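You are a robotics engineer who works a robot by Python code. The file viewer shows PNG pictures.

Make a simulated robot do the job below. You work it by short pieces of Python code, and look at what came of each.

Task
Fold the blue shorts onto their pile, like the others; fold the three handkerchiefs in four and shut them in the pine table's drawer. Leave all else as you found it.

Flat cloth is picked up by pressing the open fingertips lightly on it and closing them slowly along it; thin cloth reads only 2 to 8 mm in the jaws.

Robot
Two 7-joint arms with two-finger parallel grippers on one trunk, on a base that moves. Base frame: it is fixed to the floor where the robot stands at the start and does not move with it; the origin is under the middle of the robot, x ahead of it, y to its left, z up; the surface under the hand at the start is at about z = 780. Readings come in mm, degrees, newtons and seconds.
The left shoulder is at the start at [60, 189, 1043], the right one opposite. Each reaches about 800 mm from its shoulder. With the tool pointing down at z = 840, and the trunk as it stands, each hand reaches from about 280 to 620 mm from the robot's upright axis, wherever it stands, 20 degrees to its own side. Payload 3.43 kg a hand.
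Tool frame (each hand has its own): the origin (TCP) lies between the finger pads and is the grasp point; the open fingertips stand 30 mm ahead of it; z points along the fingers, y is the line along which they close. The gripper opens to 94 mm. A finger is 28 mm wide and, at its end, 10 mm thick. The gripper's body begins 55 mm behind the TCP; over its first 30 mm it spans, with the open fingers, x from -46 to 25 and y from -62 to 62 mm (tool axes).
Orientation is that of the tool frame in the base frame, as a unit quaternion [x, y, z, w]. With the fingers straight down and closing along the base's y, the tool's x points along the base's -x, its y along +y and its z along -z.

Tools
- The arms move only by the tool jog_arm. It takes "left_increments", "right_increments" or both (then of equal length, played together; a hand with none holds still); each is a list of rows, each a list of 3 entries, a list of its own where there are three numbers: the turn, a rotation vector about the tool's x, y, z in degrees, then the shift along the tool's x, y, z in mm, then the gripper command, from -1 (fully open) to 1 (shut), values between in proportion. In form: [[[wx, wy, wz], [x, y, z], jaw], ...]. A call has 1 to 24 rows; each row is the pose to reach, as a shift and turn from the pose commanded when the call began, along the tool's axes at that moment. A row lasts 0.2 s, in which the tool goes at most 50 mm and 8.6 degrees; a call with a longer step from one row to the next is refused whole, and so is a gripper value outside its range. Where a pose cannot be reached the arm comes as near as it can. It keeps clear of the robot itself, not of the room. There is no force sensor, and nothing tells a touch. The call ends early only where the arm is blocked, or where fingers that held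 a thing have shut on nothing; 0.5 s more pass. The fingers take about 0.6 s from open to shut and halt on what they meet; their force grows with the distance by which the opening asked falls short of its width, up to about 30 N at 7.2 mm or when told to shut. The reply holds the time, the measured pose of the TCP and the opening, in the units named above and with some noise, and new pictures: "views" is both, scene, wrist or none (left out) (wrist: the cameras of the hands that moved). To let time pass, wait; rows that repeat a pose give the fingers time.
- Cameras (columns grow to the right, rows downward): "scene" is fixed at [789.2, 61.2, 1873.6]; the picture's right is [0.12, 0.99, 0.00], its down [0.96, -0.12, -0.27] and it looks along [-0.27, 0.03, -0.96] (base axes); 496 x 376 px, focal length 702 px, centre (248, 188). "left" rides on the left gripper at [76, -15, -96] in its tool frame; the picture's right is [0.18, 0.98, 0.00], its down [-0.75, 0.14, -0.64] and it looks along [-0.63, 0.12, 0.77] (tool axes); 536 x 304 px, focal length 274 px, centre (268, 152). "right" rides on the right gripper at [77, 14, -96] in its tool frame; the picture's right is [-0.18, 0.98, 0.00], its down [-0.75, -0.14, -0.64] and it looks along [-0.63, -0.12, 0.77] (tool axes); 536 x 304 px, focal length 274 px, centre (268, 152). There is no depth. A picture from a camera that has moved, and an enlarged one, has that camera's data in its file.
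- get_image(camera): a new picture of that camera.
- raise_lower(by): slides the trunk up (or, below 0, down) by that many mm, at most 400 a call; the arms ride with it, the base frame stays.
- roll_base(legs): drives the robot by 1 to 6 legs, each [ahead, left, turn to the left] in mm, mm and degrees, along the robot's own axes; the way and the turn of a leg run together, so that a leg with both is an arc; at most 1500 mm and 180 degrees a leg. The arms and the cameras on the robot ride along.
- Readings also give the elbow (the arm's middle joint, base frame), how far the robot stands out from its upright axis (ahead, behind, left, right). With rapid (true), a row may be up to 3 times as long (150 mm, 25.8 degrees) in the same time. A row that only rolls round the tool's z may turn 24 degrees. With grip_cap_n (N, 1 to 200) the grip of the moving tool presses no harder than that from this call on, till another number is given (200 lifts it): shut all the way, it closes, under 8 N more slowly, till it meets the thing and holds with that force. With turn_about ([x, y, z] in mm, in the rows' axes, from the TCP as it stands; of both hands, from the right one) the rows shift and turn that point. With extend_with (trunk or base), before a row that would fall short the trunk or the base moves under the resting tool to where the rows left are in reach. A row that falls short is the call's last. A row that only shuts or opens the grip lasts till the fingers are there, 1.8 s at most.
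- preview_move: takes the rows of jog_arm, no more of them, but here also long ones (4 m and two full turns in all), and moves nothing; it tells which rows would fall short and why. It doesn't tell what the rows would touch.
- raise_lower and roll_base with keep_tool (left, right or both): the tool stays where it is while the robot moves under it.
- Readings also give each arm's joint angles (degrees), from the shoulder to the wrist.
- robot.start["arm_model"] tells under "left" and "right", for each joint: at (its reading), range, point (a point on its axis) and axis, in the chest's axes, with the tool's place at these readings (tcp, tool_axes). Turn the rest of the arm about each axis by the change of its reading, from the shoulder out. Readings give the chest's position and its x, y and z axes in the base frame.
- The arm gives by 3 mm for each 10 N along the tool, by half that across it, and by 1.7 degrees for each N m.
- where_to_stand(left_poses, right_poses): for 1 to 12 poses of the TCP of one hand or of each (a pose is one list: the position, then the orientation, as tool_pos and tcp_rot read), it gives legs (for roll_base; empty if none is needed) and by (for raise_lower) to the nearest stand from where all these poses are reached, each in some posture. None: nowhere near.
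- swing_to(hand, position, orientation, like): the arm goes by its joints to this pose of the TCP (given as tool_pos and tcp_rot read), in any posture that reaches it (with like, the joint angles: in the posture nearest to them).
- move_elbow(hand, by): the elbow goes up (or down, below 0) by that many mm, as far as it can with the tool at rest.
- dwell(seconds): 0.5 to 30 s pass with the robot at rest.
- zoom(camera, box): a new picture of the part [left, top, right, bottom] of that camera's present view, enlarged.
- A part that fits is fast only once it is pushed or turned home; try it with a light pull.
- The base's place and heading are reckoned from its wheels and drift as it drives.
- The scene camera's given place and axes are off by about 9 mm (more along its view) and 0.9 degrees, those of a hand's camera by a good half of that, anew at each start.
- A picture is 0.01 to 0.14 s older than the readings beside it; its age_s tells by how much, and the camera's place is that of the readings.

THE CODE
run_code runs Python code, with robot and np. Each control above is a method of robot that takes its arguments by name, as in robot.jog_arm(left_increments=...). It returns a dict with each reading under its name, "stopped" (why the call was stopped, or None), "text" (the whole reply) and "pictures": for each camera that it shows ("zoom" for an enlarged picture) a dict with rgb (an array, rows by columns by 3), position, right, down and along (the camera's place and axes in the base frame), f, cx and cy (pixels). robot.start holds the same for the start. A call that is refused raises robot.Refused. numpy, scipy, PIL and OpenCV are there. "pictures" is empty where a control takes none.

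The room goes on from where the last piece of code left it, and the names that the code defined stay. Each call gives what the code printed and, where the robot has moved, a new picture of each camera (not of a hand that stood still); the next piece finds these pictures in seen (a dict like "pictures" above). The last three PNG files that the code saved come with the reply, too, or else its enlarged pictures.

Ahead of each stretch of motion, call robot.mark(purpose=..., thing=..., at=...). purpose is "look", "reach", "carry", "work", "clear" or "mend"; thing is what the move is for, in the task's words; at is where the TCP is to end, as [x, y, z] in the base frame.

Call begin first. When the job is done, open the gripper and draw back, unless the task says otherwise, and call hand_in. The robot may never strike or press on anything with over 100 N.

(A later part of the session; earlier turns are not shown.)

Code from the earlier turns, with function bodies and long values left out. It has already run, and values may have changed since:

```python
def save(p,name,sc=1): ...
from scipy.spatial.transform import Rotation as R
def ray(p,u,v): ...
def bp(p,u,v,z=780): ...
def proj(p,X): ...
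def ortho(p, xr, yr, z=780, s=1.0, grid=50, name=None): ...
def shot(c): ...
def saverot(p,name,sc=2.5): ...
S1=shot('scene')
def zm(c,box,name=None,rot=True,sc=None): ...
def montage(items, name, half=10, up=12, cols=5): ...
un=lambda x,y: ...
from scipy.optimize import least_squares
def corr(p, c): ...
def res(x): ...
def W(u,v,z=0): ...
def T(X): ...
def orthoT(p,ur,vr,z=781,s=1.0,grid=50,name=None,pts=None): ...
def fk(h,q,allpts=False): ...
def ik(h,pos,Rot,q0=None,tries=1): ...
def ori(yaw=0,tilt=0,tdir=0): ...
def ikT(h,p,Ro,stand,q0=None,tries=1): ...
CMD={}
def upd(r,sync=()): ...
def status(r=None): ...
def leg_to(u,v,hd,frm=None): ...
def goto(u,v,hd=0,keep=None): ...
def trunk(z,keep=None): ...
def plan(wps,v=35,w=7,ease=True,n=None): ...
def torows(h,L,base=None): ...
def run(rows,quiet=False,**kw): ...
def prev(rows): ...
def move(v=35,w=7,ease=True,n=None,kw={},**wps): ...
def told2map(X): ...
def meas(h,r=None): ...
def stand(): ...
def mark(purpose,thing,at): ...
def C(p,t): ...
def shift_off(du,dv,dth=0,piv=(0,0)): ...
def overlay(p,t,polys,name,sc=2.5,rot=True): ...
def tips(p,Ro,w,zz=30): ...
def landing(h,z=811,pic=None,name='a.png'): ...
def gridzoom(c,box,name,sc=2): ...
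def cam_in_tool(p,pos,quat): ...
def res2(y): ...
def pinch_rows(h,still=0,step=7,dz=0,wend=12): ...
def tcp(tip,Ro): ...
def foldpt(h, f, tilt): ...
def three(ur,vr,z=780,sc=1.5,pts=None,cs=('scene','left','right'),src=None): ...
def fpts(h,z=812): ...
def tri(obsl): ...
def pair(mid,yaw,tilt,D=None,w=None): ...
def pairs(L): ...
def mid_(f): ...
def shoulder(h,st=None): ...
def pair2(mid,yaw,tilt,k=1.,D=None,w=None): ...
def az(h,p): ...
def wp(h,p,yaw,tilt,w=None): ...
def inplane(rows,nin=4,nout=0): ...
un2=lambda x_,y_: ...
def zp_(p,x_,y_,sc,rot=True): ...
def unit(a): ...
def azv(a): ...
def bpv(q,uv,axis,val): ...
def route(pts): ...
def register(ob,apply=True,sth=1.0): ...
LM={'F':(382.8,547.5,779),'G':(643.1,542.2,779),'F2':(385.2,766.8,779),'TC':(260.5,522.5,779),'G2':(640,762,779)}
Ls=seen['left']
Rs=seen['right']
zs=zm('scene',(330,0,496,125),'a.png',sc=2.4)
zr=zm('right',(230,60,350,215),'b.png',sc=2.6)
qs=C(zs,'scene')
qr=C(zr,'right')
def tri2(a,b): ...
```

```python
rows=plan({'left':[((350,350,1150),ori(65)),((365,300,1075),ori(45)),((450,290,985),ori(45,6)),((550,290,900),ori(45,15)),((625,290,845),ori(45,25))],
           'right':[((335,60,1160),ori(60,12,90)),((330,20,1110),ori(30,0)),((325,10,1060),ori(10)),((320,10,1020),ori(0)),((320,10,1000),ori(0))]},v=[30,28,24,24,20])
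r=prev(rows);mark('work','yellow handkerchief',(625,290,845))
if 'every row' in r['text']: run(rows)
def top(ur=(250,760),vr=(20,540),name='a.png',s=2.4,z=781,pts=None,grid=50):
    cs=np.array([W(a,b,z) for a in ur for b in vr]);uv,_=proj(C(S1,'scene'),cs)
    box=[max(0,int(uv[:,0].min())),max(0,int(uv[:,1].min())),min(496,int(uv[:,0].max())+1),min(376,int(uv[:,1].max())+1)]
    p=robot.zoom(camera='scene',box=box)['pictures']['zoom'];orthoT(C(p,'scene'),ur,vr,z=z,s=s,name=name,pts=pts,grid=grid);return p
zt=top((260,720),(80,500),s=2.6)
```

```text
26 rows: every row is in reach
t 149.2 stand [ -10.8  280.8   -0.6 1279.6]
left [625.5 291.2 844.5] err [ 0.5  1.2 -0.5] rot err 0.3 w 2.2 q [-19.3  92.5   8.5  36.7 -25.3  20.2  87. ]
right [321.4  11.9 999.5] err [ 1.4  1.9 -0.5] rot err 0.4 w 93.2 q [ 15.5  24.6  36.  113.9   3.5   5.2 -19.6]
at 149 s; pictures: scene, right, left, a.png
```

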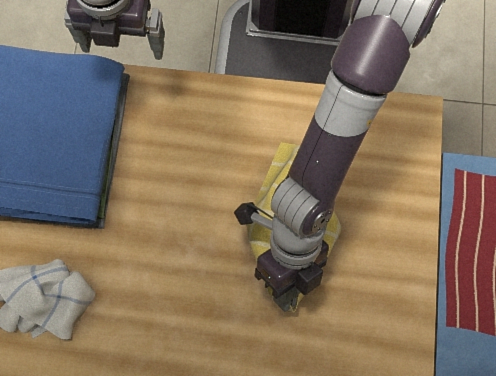

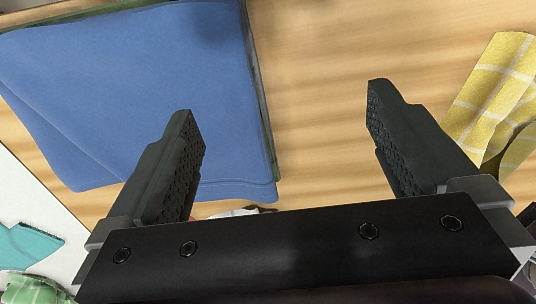

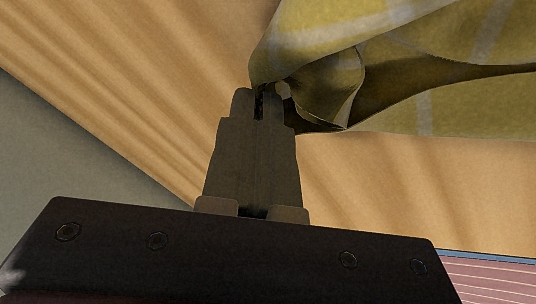

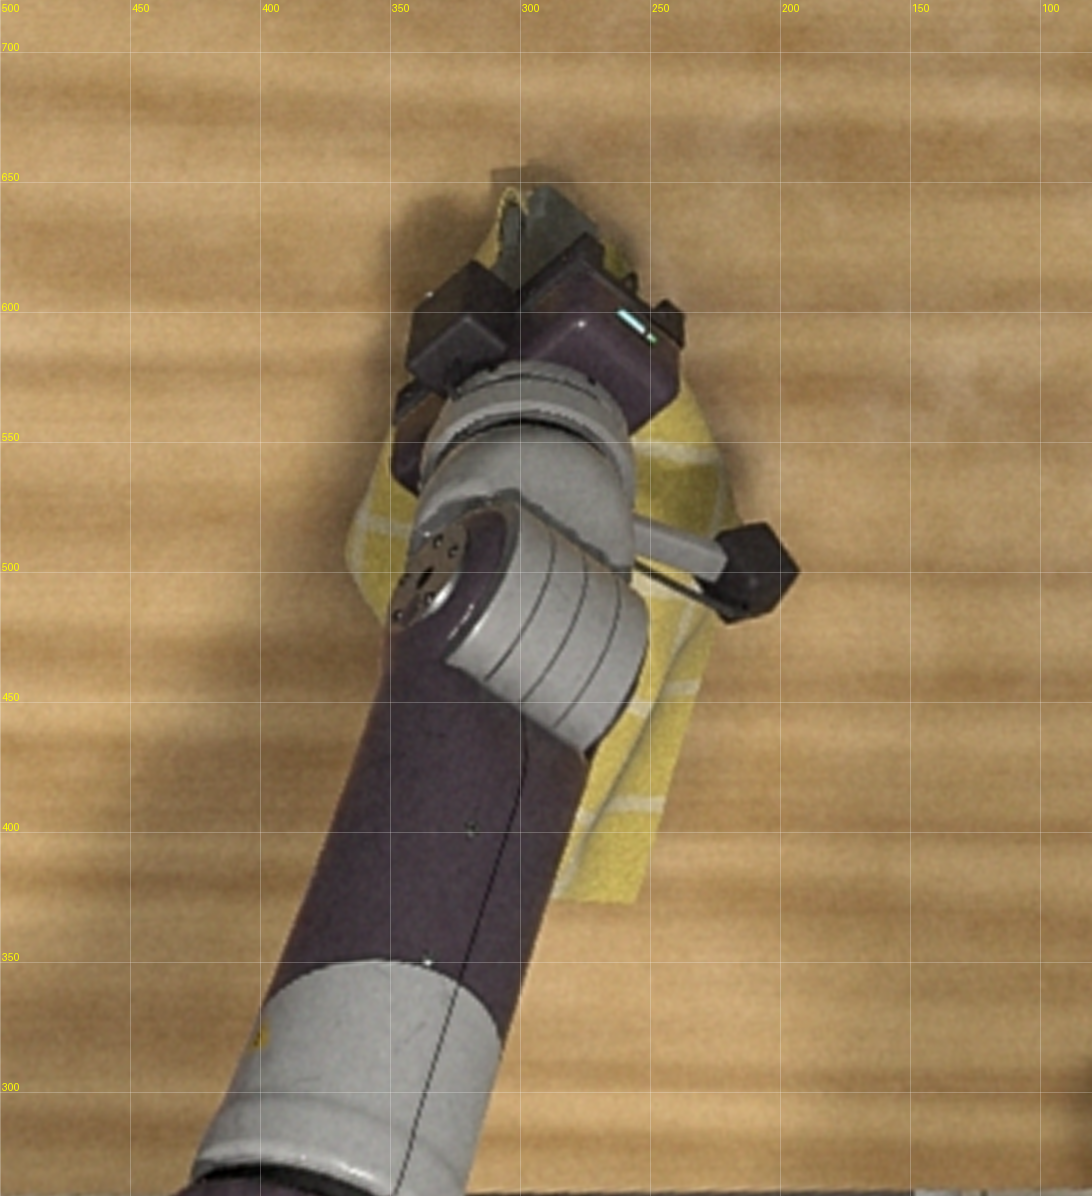

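```python
mark('clear','yellow handkerchief',(440,500,980))
p=CMD['left'][0]
r=move(v=[10,25,35],left=[(p+[0,0,3],None,45),(p+[-20,20,70],ori(40,18),60),((440,500,980),ori(0),60)])
zt=top((300,720),(100,480),s=2.8)
```

```text
t 152.8 stand [ -10.8  280.8   -0.6 1279.6]
left [440.1 502.1 979.6] err [ 0.1  2.1 -0.4] rot err 0.1 w 58.8 q [ 5.8 41.8 24.7 94.4  0.  19.  -5. ]
right [321.7  11.9 999.7] err [ 1.7  1.9 -0.3] rot err 0.4 w 93.2 q [ 15.6  24.7  36.  113.8   3.4   5.3 -19.6]
at 153 s; pictures: scene, left, a.png
```

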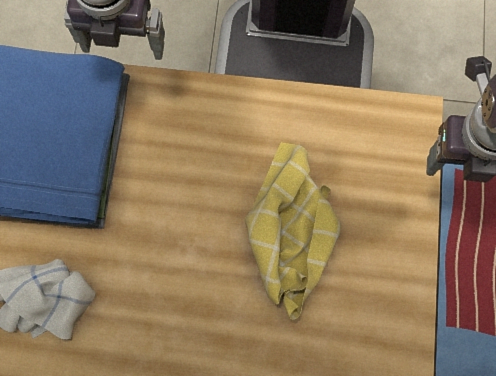

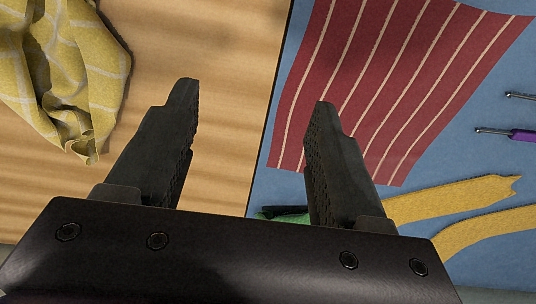

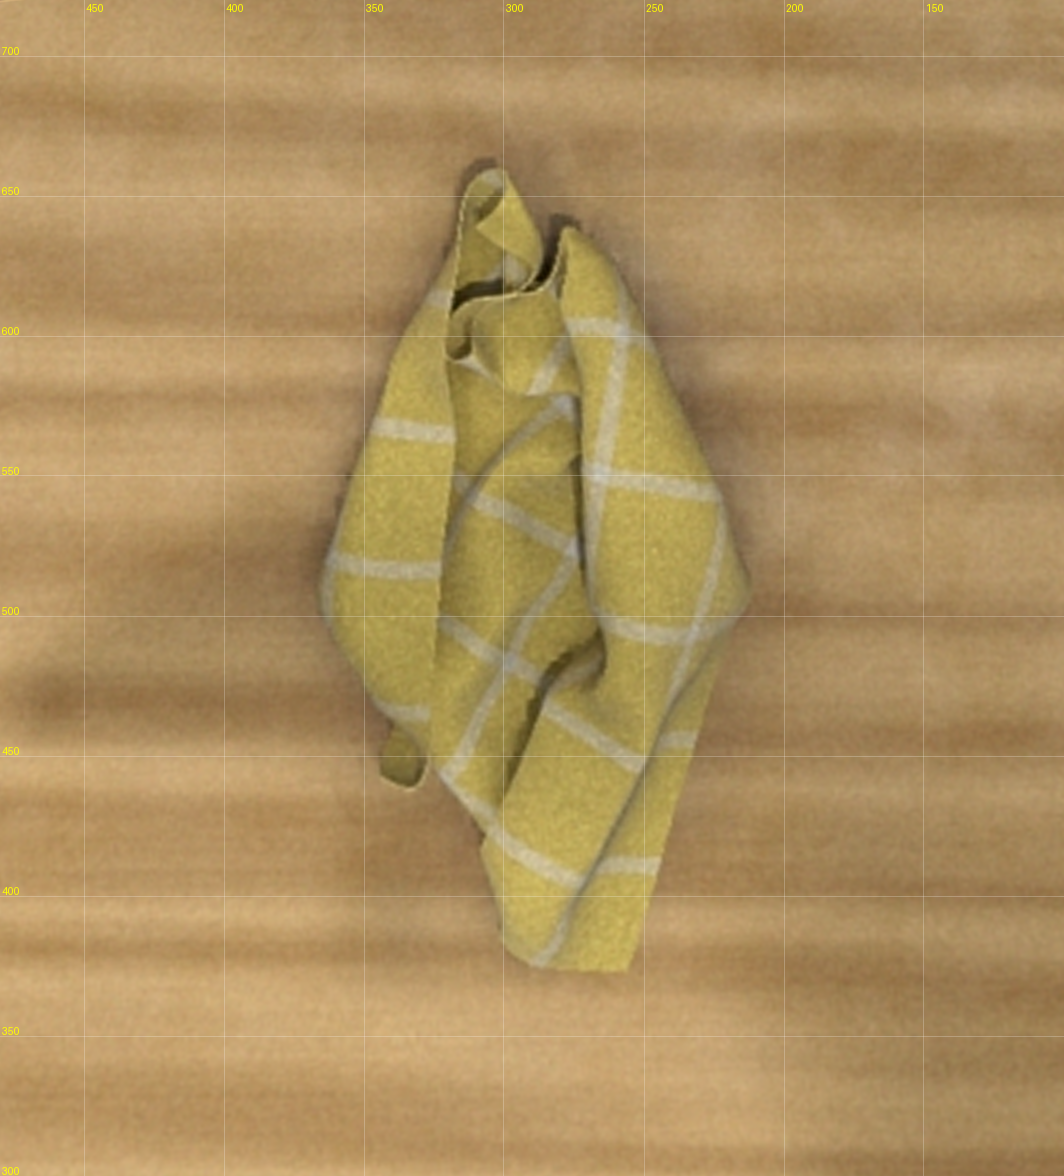

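```python
za=zm('scene',(265,130,355,215),'a.png',sc=2.4);zb=zm('right',(420,15,536,175),'b.png',sc=2.6);zc=zm('left',(0,0,150,170),'c.png',sc=2.6)
```

```text
at 153 s; pictures: a.png, b.png, c.png
```

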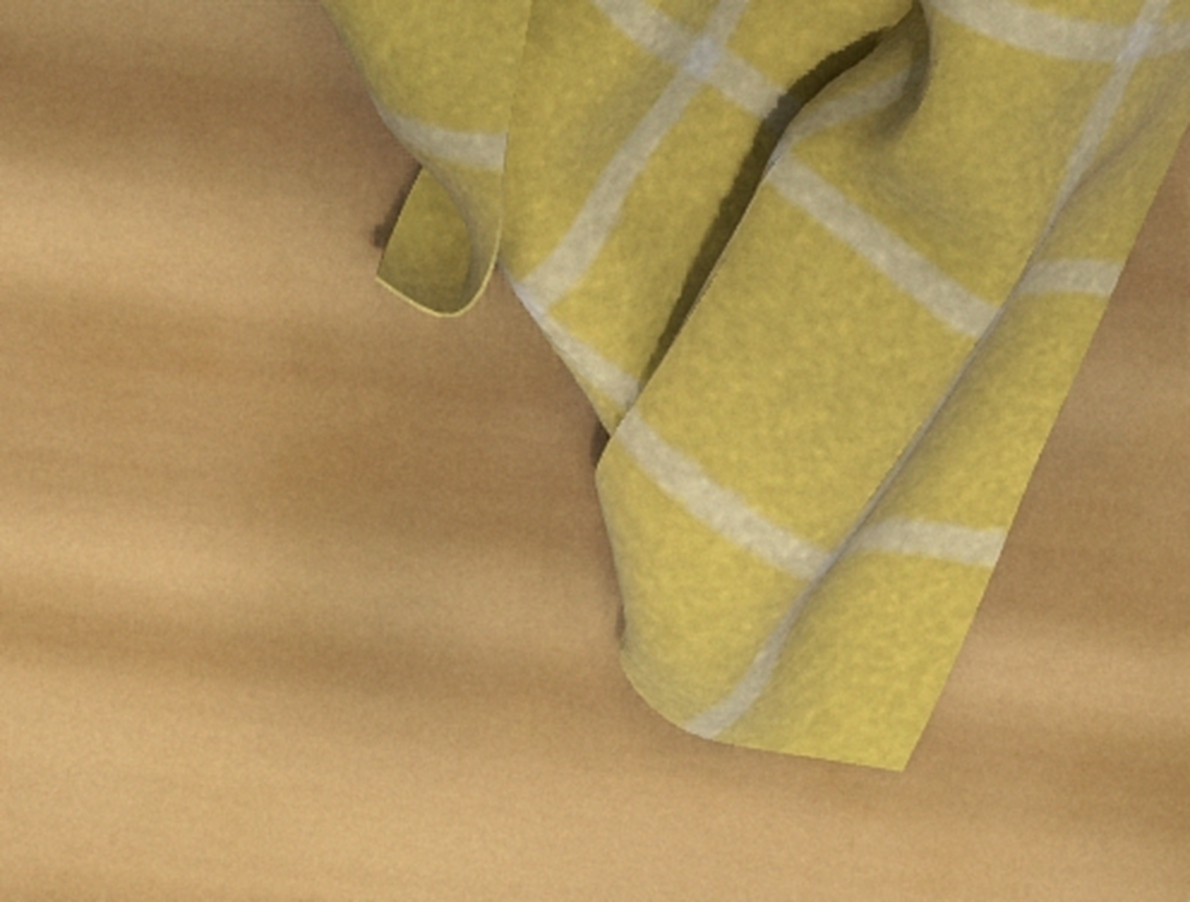

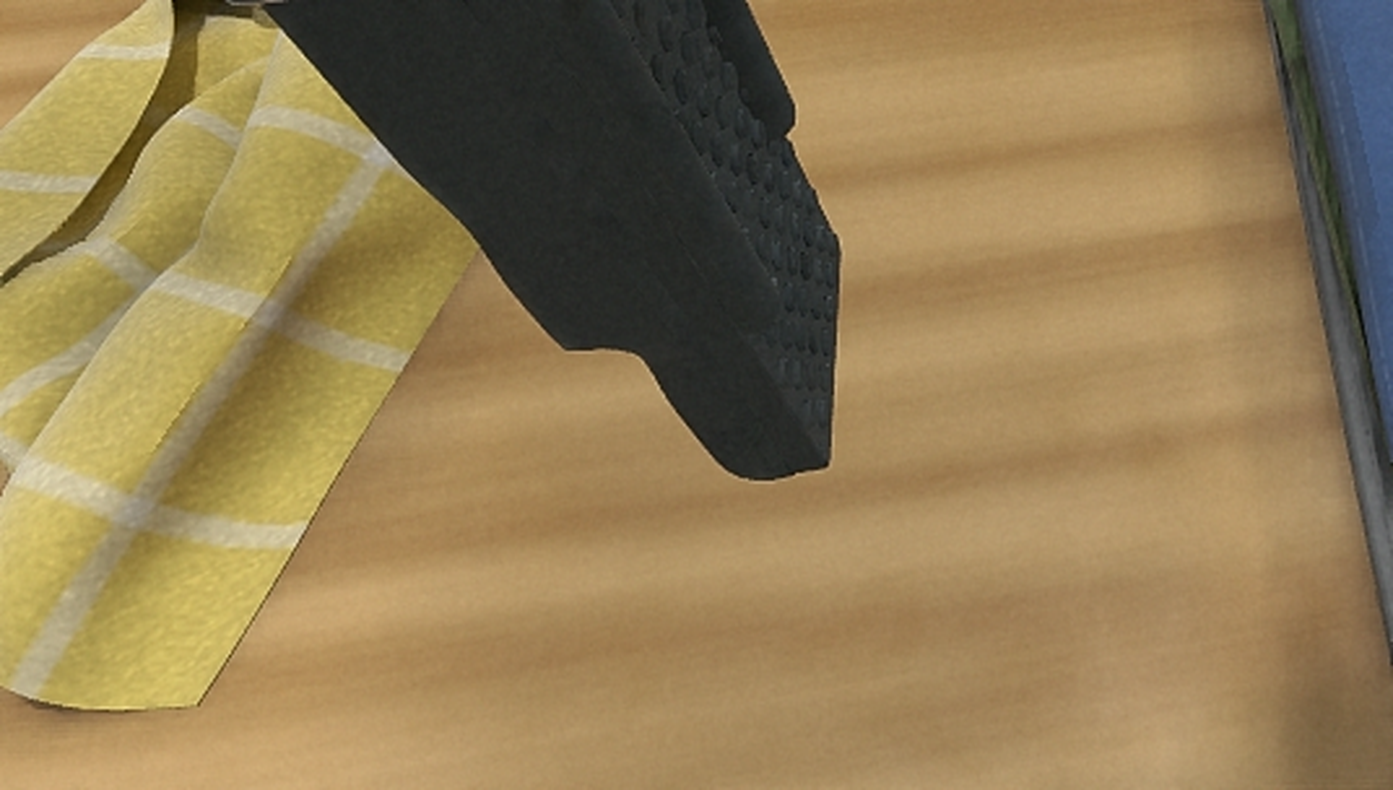

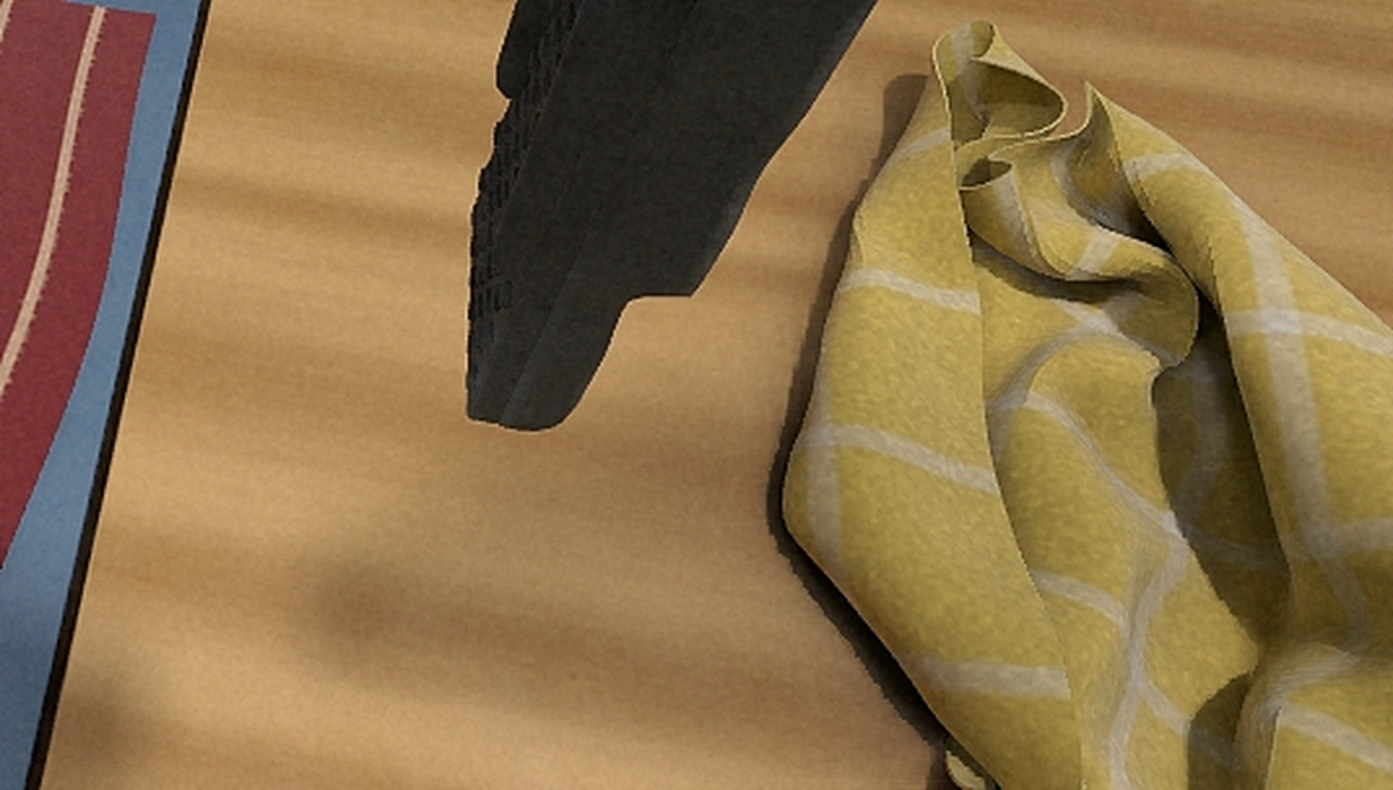

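```python
rows=plan({'left':[((440,375,900),ori(-35),40),((437,348,845),ori(-45),36)],'right':[((335,50,950),ori(40),60),((345,90,910),ori(75),40)]},v=[32,20])
r=prev(rows);mark('reach','yellow handkerchief',(437,348,845))
if 'every row' in r['text']:
    run(rows);zl=zm('left',(190,30,340,160),'a.png',sc=2.4);landing('left',811,shot('left'),'b.png');zr2=zm('right',(200,120,340,215),'c.png',sc=2.2)
```

```text
13 rows: every row is in reach
t 156.5 stand [ -10.8  280.8   -0.6 1275.7]
left [437.3 349.9 844.9] err [ 0.3  1.9 -0.1] rot err 0.0 w 35.9 q [-16.4  67.5  20.7  79.   -0.2  12.7 -27.6]
right [345.5  91.3 910.2] err [0.5 1.3 0.2] rot err 0.4 w 41.1 q [ -1.1  37.6  45.5  96.2 -24.2   0.8 -50.2]
at 157 s; pictures: scene, right, left, a.png, b.png, c.png
```

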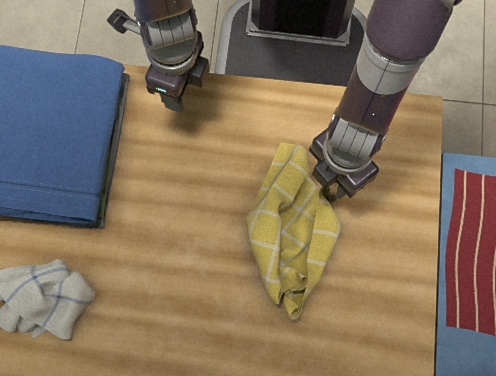

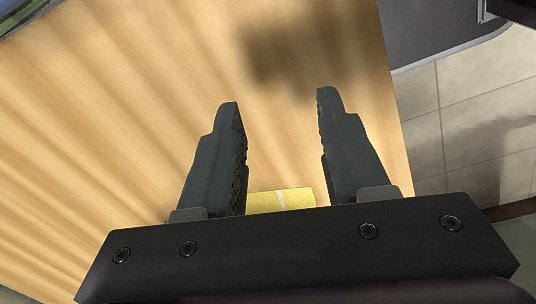

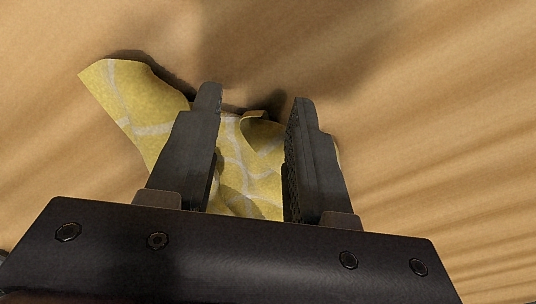

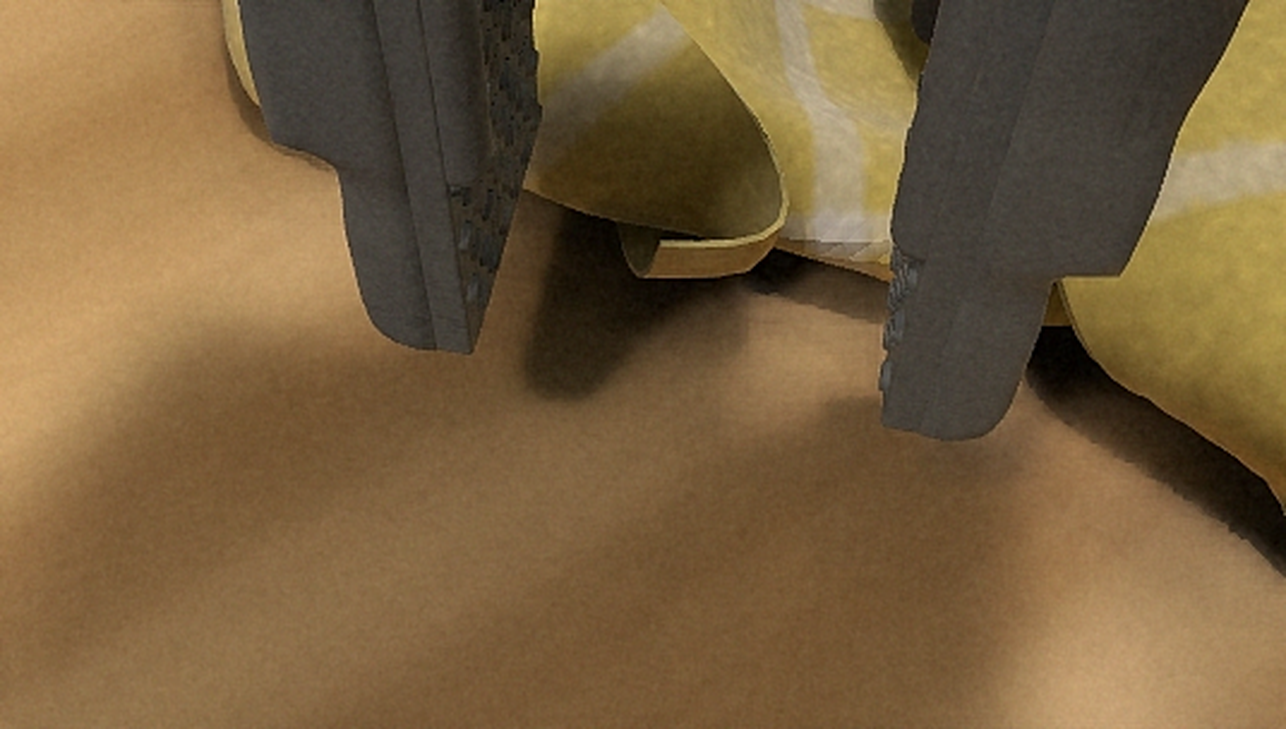

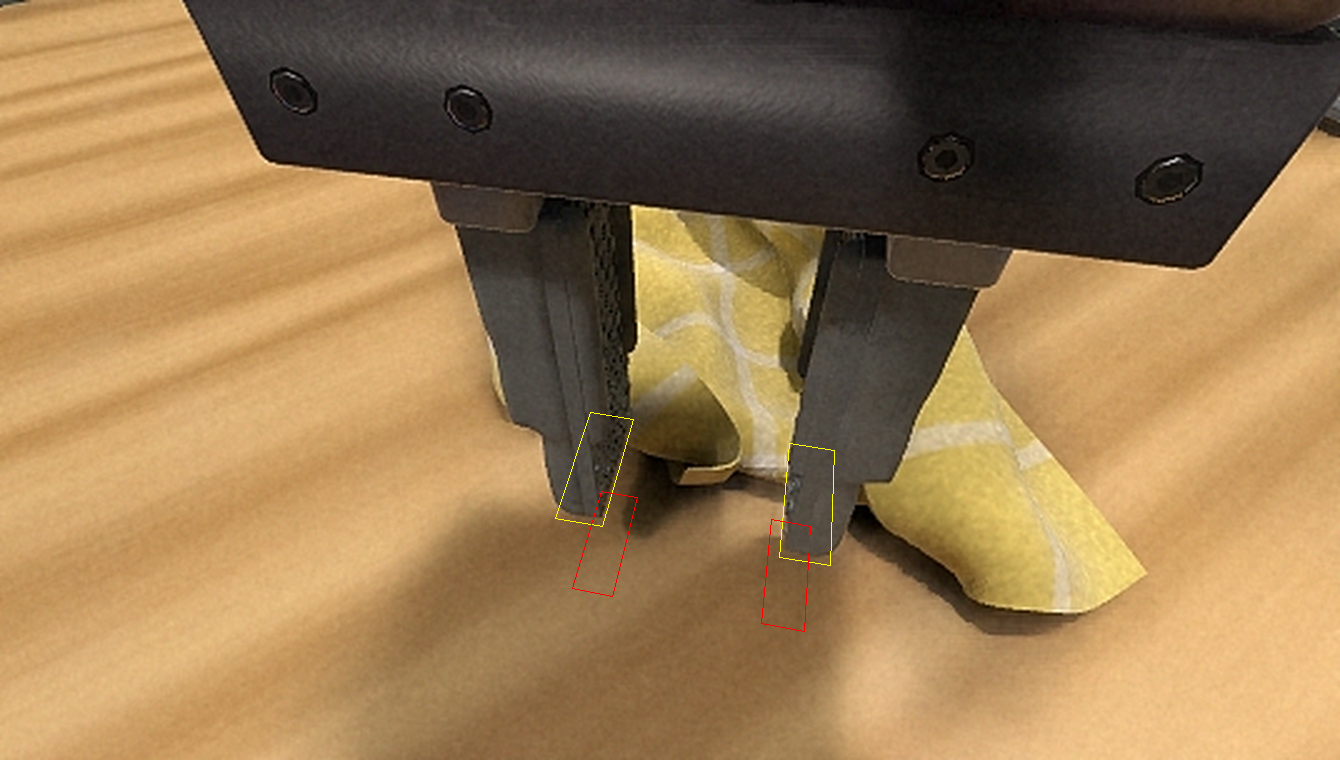

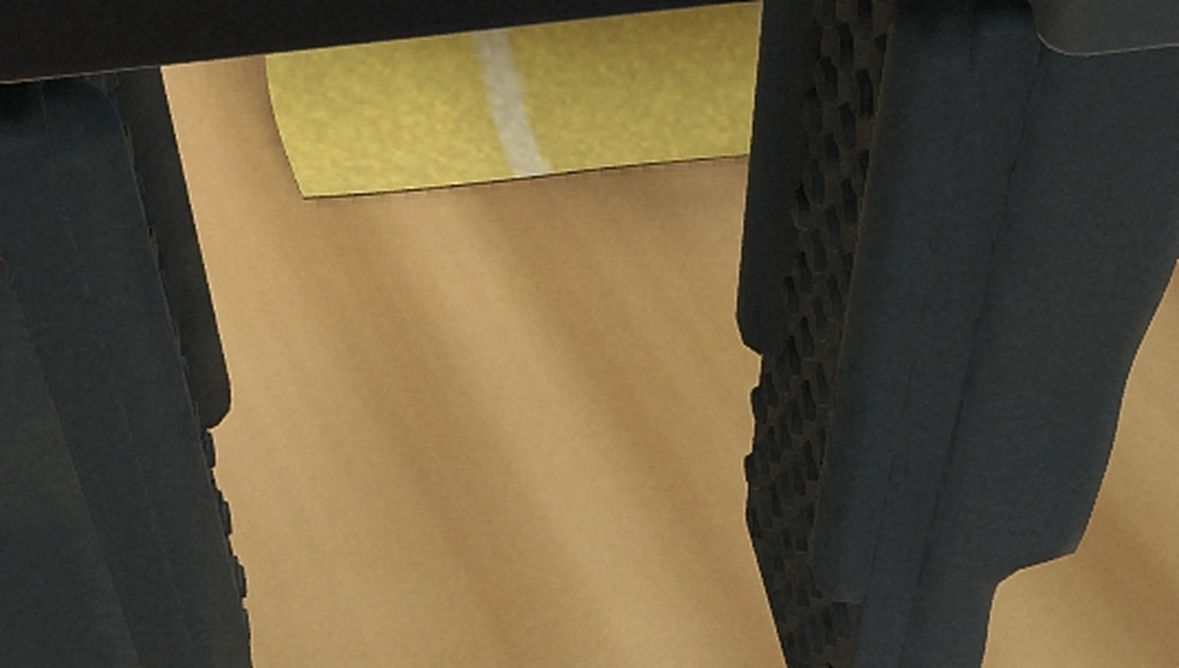

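```python
Lh=seen['left']
Ssc=T(bp(C(za,'scene'),*zp_(za,902,770,2.4),781));Sl=T(bp(C(Lh,'left'),77.5,74.5,781));Sr=T(bp(C(zr2,'right'),*zp_(zr2,303,198,2.2),781))
print(Ssc,Sl,Sr)
d=Ssc-Sl;shift_off(d[0],d[1])
qs=C(za,'scene');ql=C(zl,'left')
for a,b in[((378,278),(660,243)),((450,315),(765,232)),((502,150),(672,5))]:print(tri([(qs,zp_(za,*a,2.4)),(ql,zp_(zl,*b,2.4))]))
print(T(bp(ql,*zp_(zl,640,275,2.4),781)),T(bp(ql,*zp_(zl,750,270,2.4),781)),T(bp(ql,*zp_(zl,850,265,2.4),783)));status()
```

```text
[372.9 256.4 781. ] [370.9 260.3 781. ] [372.7 252.3 781. ]
(array([449.8, 342.2, 804.4]), [array([0.4, 0.3]), array([-0.7,  0. ])])
(array([445.1, 331.3, 803.1]), [array([1.1, 1. ]), array([-2.1,  0.1])])
(array([473. , 324.7, 809.7]), [array([-0.2, -0.2]), array([ 0.4, -0. ])])
[460.  337.6 781. ] [453.1 326.1 781. ] [445.9 316.6 783. ]
t 156.5 stand [  -8.7  276.9   -0.6 1275.7]
left [439.3 346.  844.9] err [ 0.3  1.9 -0.1] rot err 0.0 w 35.9 q [-16.4  67.5  20.7  79.   -0.2  12.7 -27.6]
right [347.5  87.4 910.2] err [0.5 1.3 0.2] rot err 0.4 w 41.1 q [ -1.1  37.6  45.5  96.2 -24.2   0.8 -50.2]
at 157 s; pictures: none, as the robot has not moved
```

```python
mark('reach','yellow handkerchief',(445,341,815))
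r=move(v=[12,10],left=[((444.5,340,832),None,32),((445,339.5,815),)])
r=run({'left':pinch_rows('left',0,step=10)})
zl=zm('left',(190,30,340,160),'a.png',sc=2)
```

```text
t 157.8 stand [  -8.7  276.9   -0.6 1275.7]
left [445.1 340.7 814.7] err [ 0.1  1.2 -0.3] rot err 0.2 w 31.8 q [-16.9  74.2  19.3  72.6  -0.2  13.9 -27.1]
right [347.6  87.4 910.2] err [0.6 1.3 0.2] rot err 0.5 w 41.1 q [ -1.2  37.6  45.5  96.2 -24.2   0.8 -50.2]
t 159.3 stand [  -8.7  276.9   -0.6 1275.7]
left [445.7 341.4 814.8] err [ 0.7  1.9 -0.2] rot err 0.3 w 1.9 q [-16.8  74.3  19.1  72.4  -0.3  14.2 -27.1]
right [347.5  87.4 910.1] err [0.5 1.3 0.1] rot err 0.5 w 41.1 q [ -1.2  37.6  45.5  96.2 -24.2   0.8 -50.2]
at 159 s; pictures: scene, left, a.png
```

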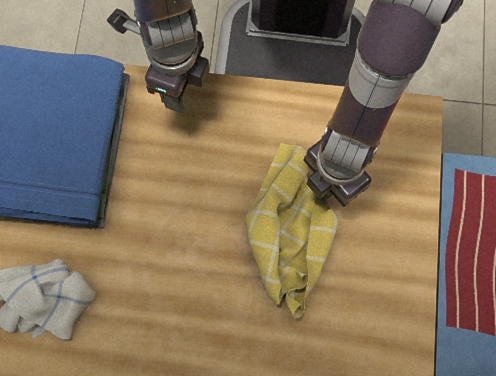

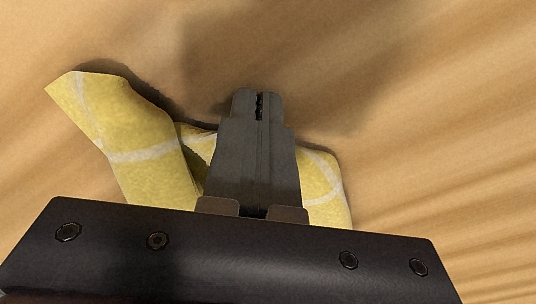

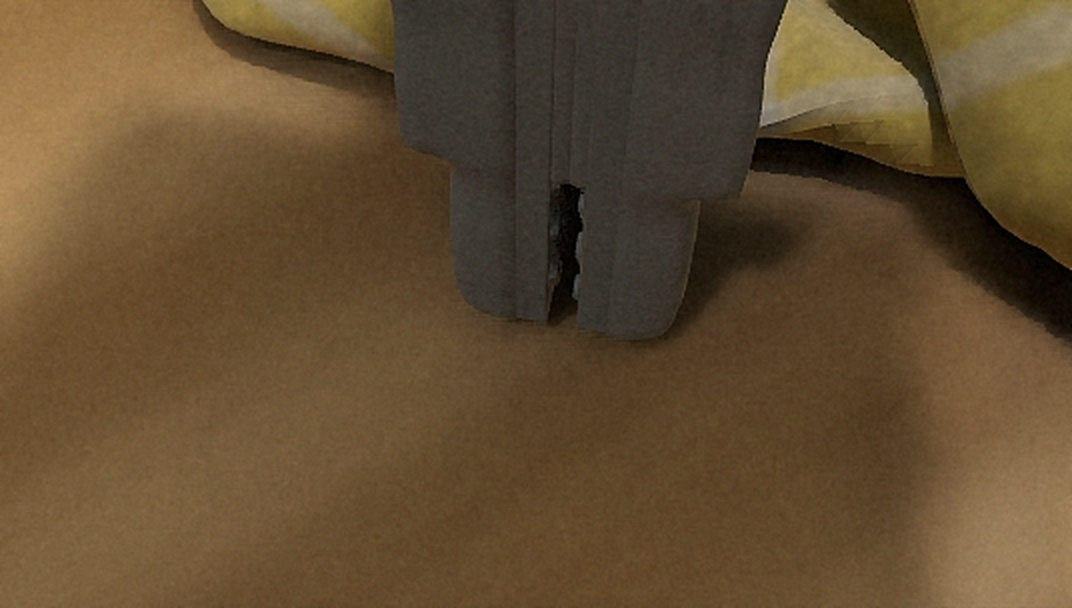

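```python
mark('work','yellow handkerchief',(410,460,830))
r=move(v=20,left=[((435,375,828),ori(-58)),((405,460,830),ori(-90))])
zt=top((300,720),(150,530),s=2.8);zl=zm('left',(120,30,420,200),'b.png',sc=2.2)
```

```text
t 161.7 stand [  -8.7  276.9   -0.6 1275.7]
left [405.1 461.5 829.8] err [ 0.1  1.5 -0.2] rot err 0.2 w 1.9 q [  0.3  65.   26.4  86.2   0.6   2.2 -89.9]
right [347.6  87.7 910.2] err [0.5 1.6 0.2] rot err 0.5 w 41.1 q [ -1.1  37.7  45.4  96.2 -24.2   0.8 -50.2]
at 162 s; pictures: scene, left, a.png, b.png
```

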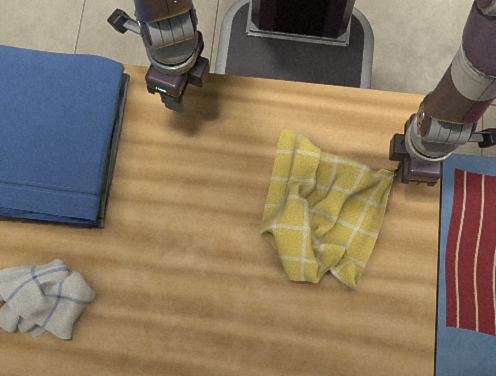

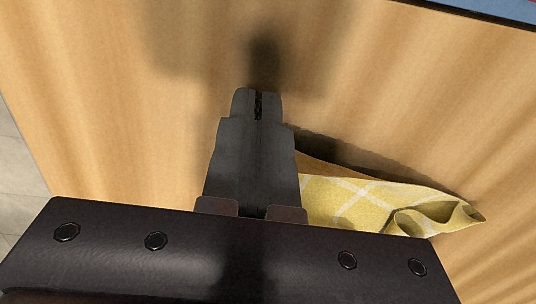

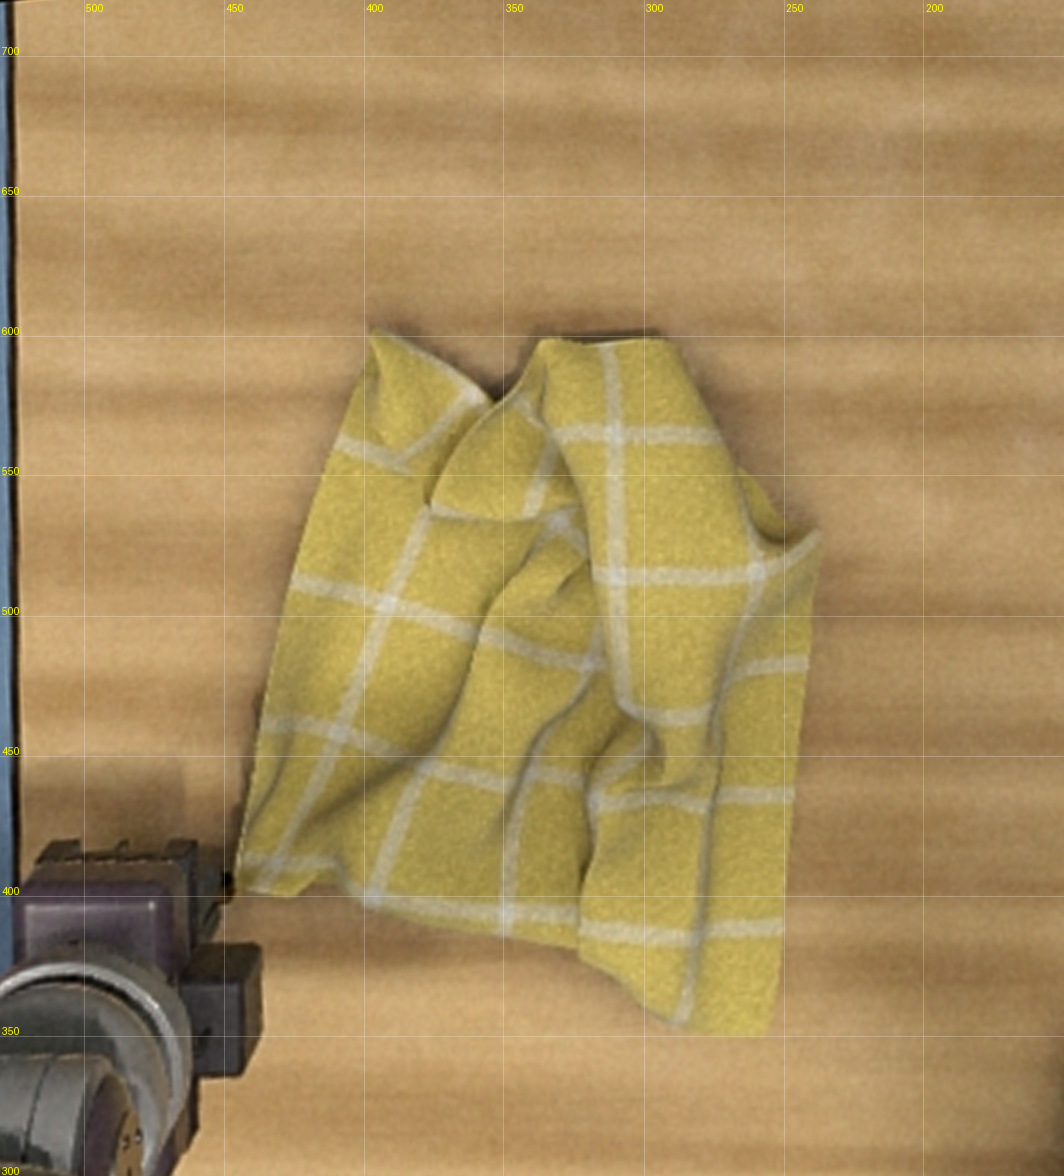

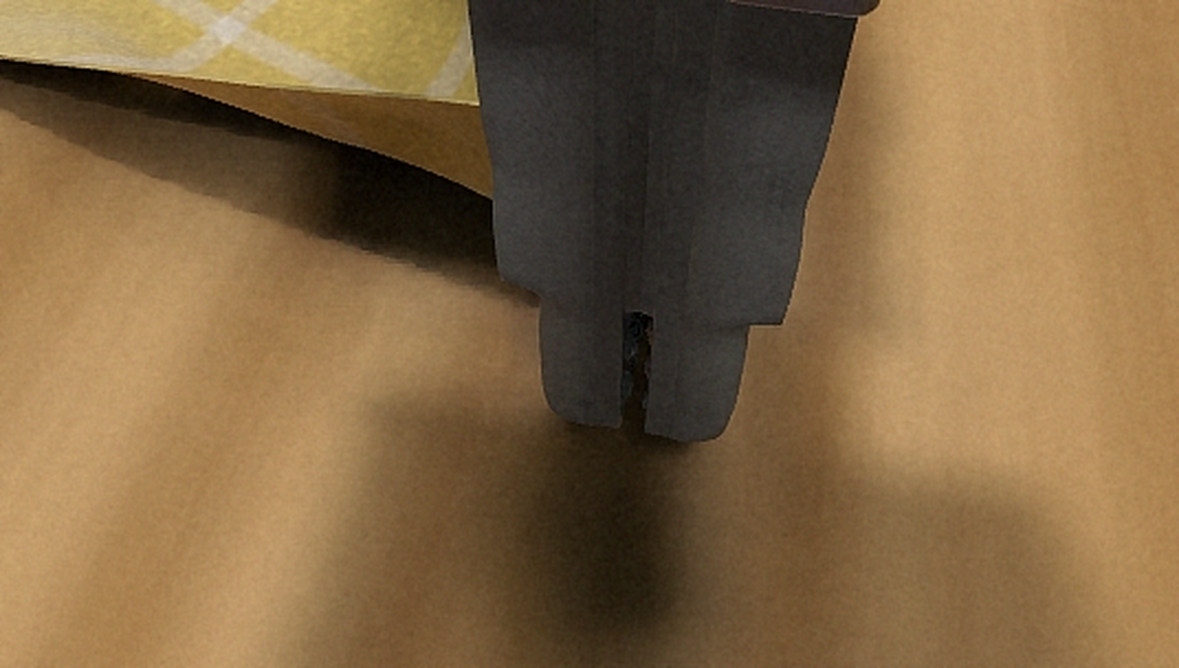

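```python
mark('reach','yellow handkerchief',(369,260,832))
r=move(v=[32,18],right=[((362,225,875),ori(86),38),((369,260,832),ori(87),36)])
def hover(h,name='a.png',z=781,half=70,box=(170,20,370,170)):
    p,Ro=meas(h);zz=robot.zoom(camera=h,box=list(box))['pictures']['zoom']
    orthoT(C(zz,h),(p[0]-half,p[0]+half),(p[1]-half,p[1]+half),z=z,s=6,name=name,grid=10,pts=fpts(h,811));return zz
zz=hover('right')
```

```text
t 164.7 stand [  -8.7  276.9   -0.6 1275.6]
left [405.2 462.1 829.7] err [ 0.2  2.1 -0.3] rot err 0.3 w 1.9 q [  0.3  64.9  26.6  86.    2.    2.2 -91.3]
right [370.3 261.6 832.2] err [1.3 1.6 0.2] rot err 0.2 w 35.1 q [-29.4  74.3   7.8  95.   -0.3   3.  -57.9]
at 165 s; pictures: scene, right, a.png
```

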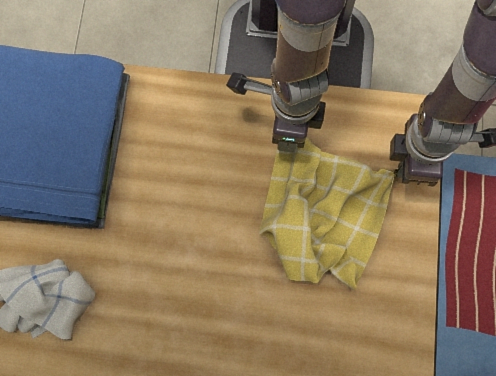

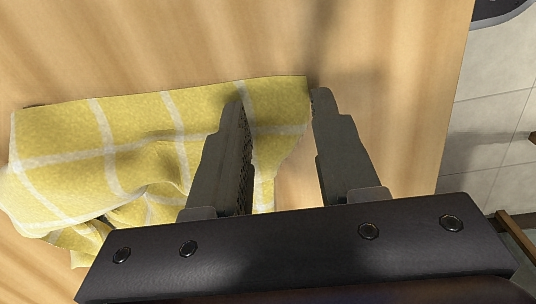

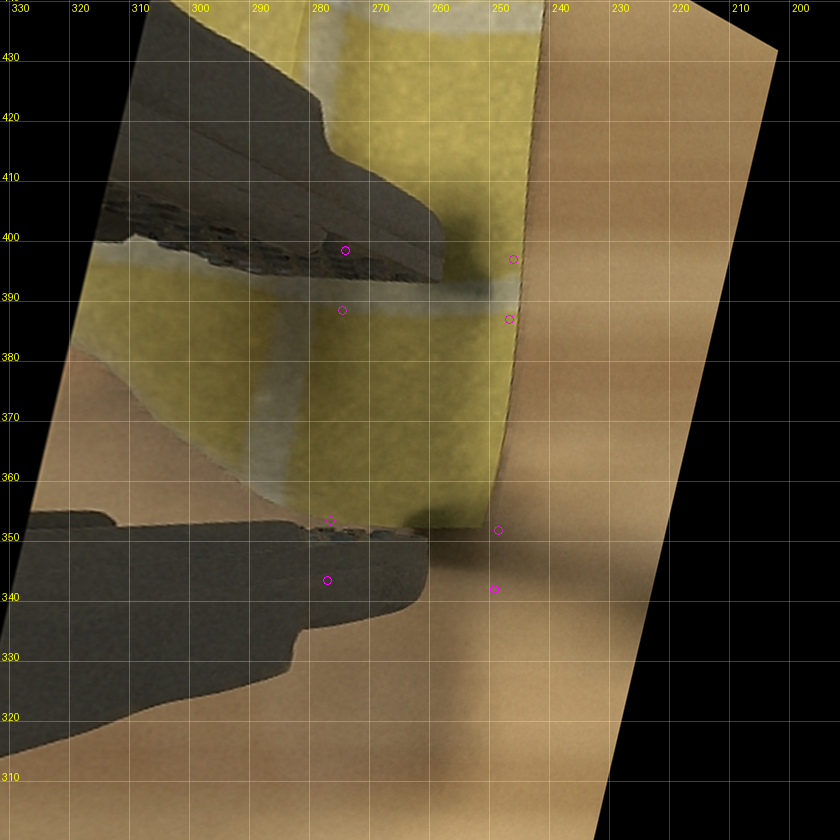

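```python
mark('reach','yellow handkerchief',(371,261,808))
r=move(v=[12,6],right=[((371,261,817),),((371,261,808.3),)])
r=run({'right':pinch_rows('right',0,step=6,dz=.5)})
zl=zm('right',(190,30,340,160),'a.png',sc=2)
```

```text
t 166.0 stand [  -8.7  276.9   -0.6 1275.7]
left [404.7 462.1 829.9] err [-0.3  2.1 -0.1] rot err 0.3 w 1.9 q [  0.3  64.9  26.6  86.    2.    2.2 -91.3]
right [372.  261.9 809.7] err [1.  0.9 1.4] rot err 0.4 w 35.1 q [-29.3  78.4   7.7  90.8  -0.6   3.  -57.6]
t 172.5 stand [  -8.7  276.9   -0.6 1275.6]
left [404.9 462.1 829.8] err [-0.1  2.1 -0.2] rot err 0.3 w 1.9 q [  0.3  64.9  26.6  86.    2.    2.2 -91.3]
right [372.5 261.9 809.7] err [1.5 0.9 0.9] rot err 0.3 w 2.2 q [-29.3  78.4   7.7  90.7  -0.6   3.1 -58.1]
at 173 s; pictures: scene, right, a.png
```

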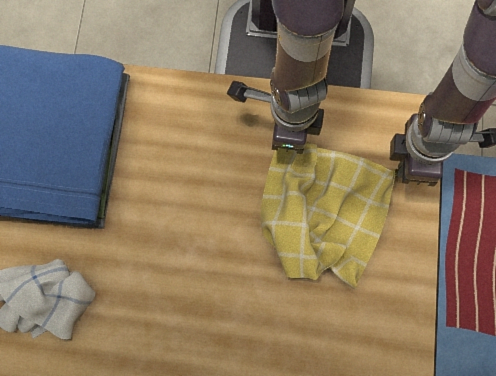

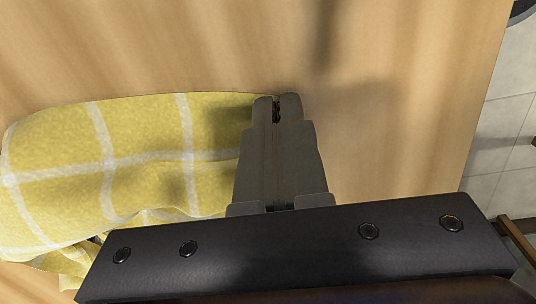

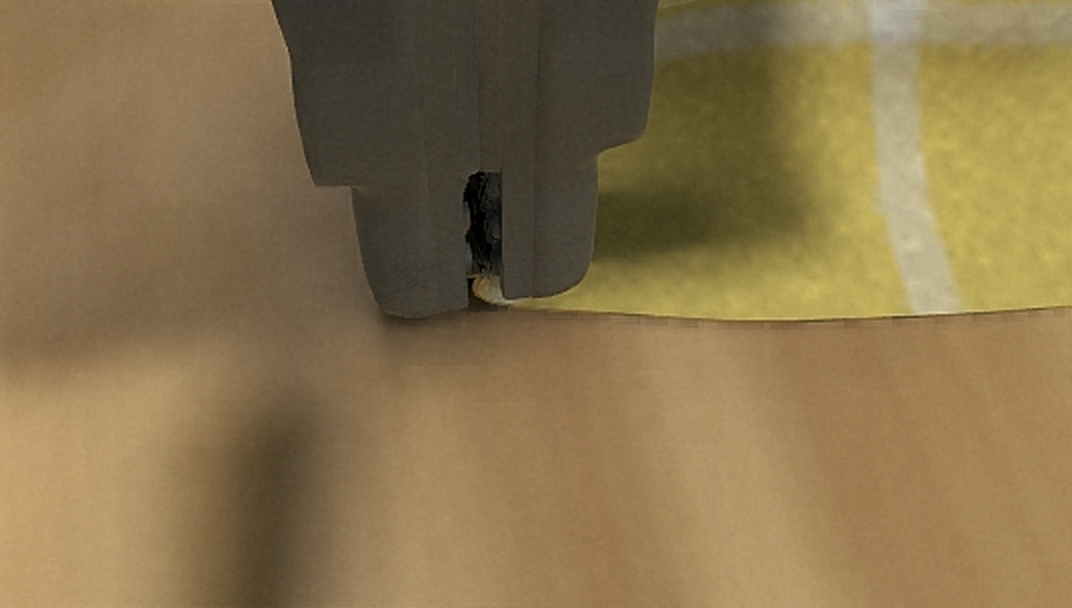

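```python
def two(u,vc,z,D,tl=0,inw=0,w=None):
    oL=R.from_rotvec([0,-np.radians(tl),0]).as_matrix()@ori(-90,inw,-90);oR=R.from_rotvec([0,-np.radians(tl),0]).as_matrix()@ori(90,inw,90)
    return (tcp((u,vc+D/2,z),oL),oL,w),(tcp((u,vc-D/2,z),oR),oR,w)
rows=plan(pairs([two(395,345,860,222),two(395,305,970,232),two(390,280,1075,236)]),v=26)
r=prev(rows);mark('work','yellow handkerchief',rows['right'][-1][0])
if 'every row' in r['text']:
    run(rows);za=zm('scene',(190,0,430,180),'a.png',sc=2.4)
```

```text
14 rows: every row is in reach
t 175.9 stand [  -8.7  276.9   -0.6 1275.6]
left [ 390.2  399.7 1104.3] err [ 0.2  1.7 -0.7] rot err 0.2 w 1.9 q [-10.3  19.9  17.7 113.3  -0.2  29.1 -79. ]
right [ 390.4  162.5 1104.9] err [ 0.4  0.5 -0.1] rot err 0.2 w 2.2 q [-13.3  29.1   2.  120.7   0.   28.1 -77.3]
at 176 s; pictures: scene, right, left, a.png
```

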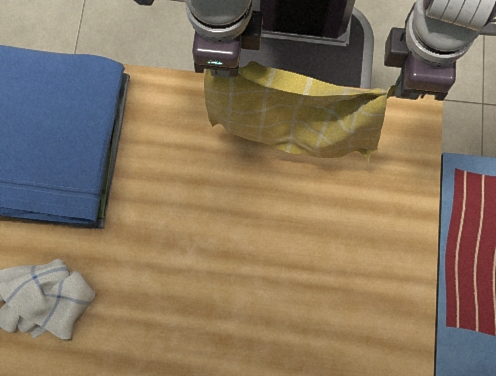

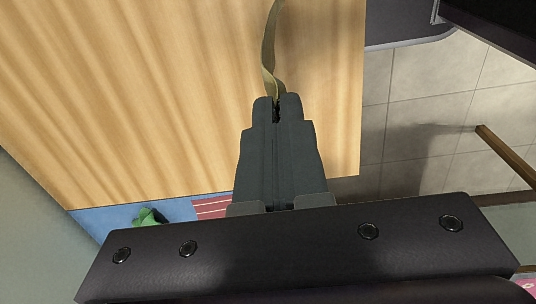

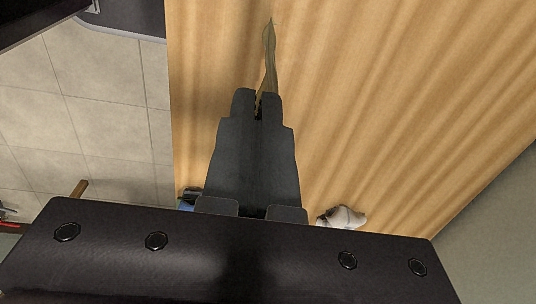

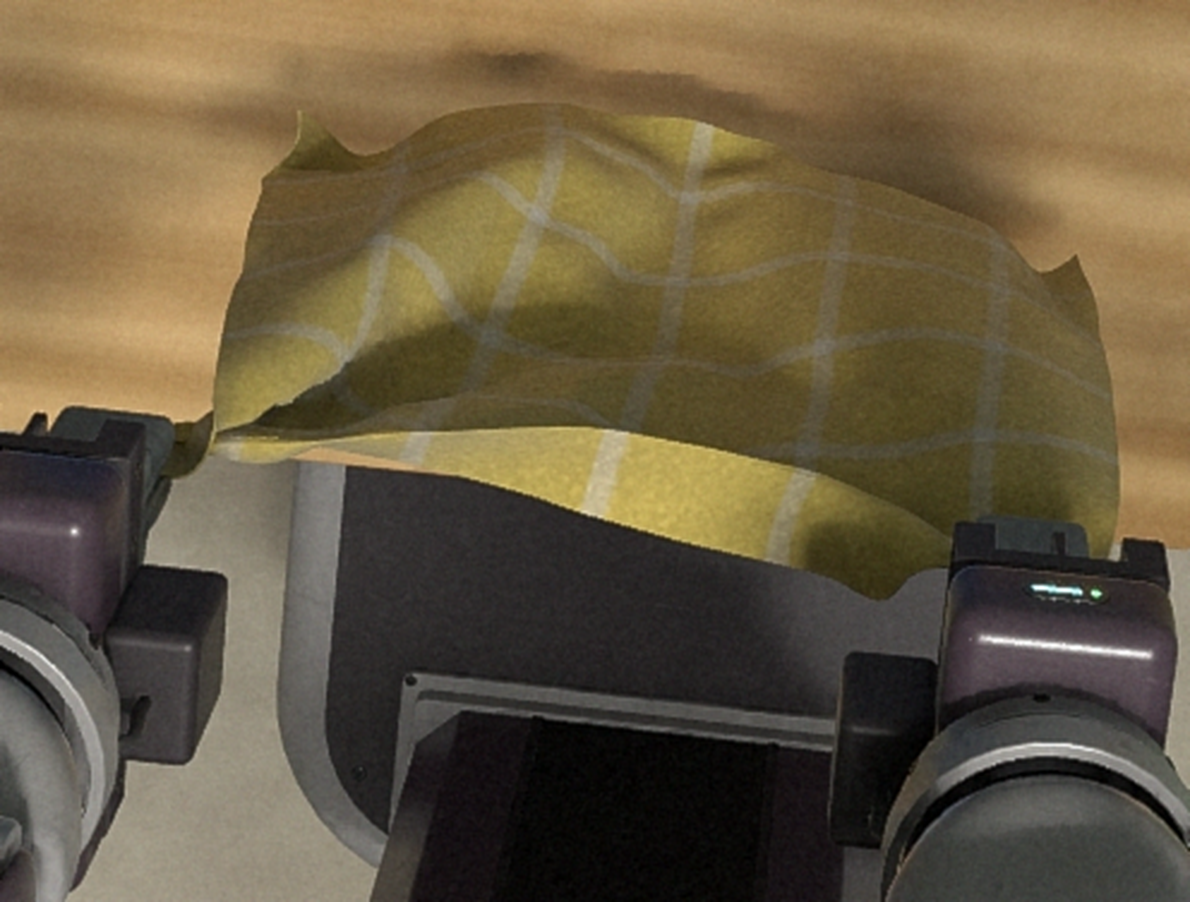

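```python
D=247
rows=plan(pairs([two(500,275,1070,243,8),two(590,270,1040,D,15),two(560,270,1005,D,15),two(480,270,945,D,8),two(400,270,895,D,0)]),v=[30,28,18,20,18])
r=prev(rows);mark('work','yellow handkerchief',rows['right'][-1][0])
if 'every row' in r['text']:
    run(rows);zt=top((300,660),(90,460),s=3)
```

```text
21 rows: every row is in reach
t 182.3 stand [  -8.7  276.9   -0.6 1275.6]
left [400.1 395.2 924.5] err [ 0.1  1.7 -0.5] rot err 0.3 w 1.9 q [-10.7  46.9  27.5  97.7  -1.4   7.7 -77.1]
right [400.1 147.5 925.2] err [0.1 1.  0.2] rot err 0.4 w 2.2 q [-10.7  54.2  13.7 105.9  -1.4   5.8 -78.6]
at 182 s; pictures: scene, right, left, a.png
```

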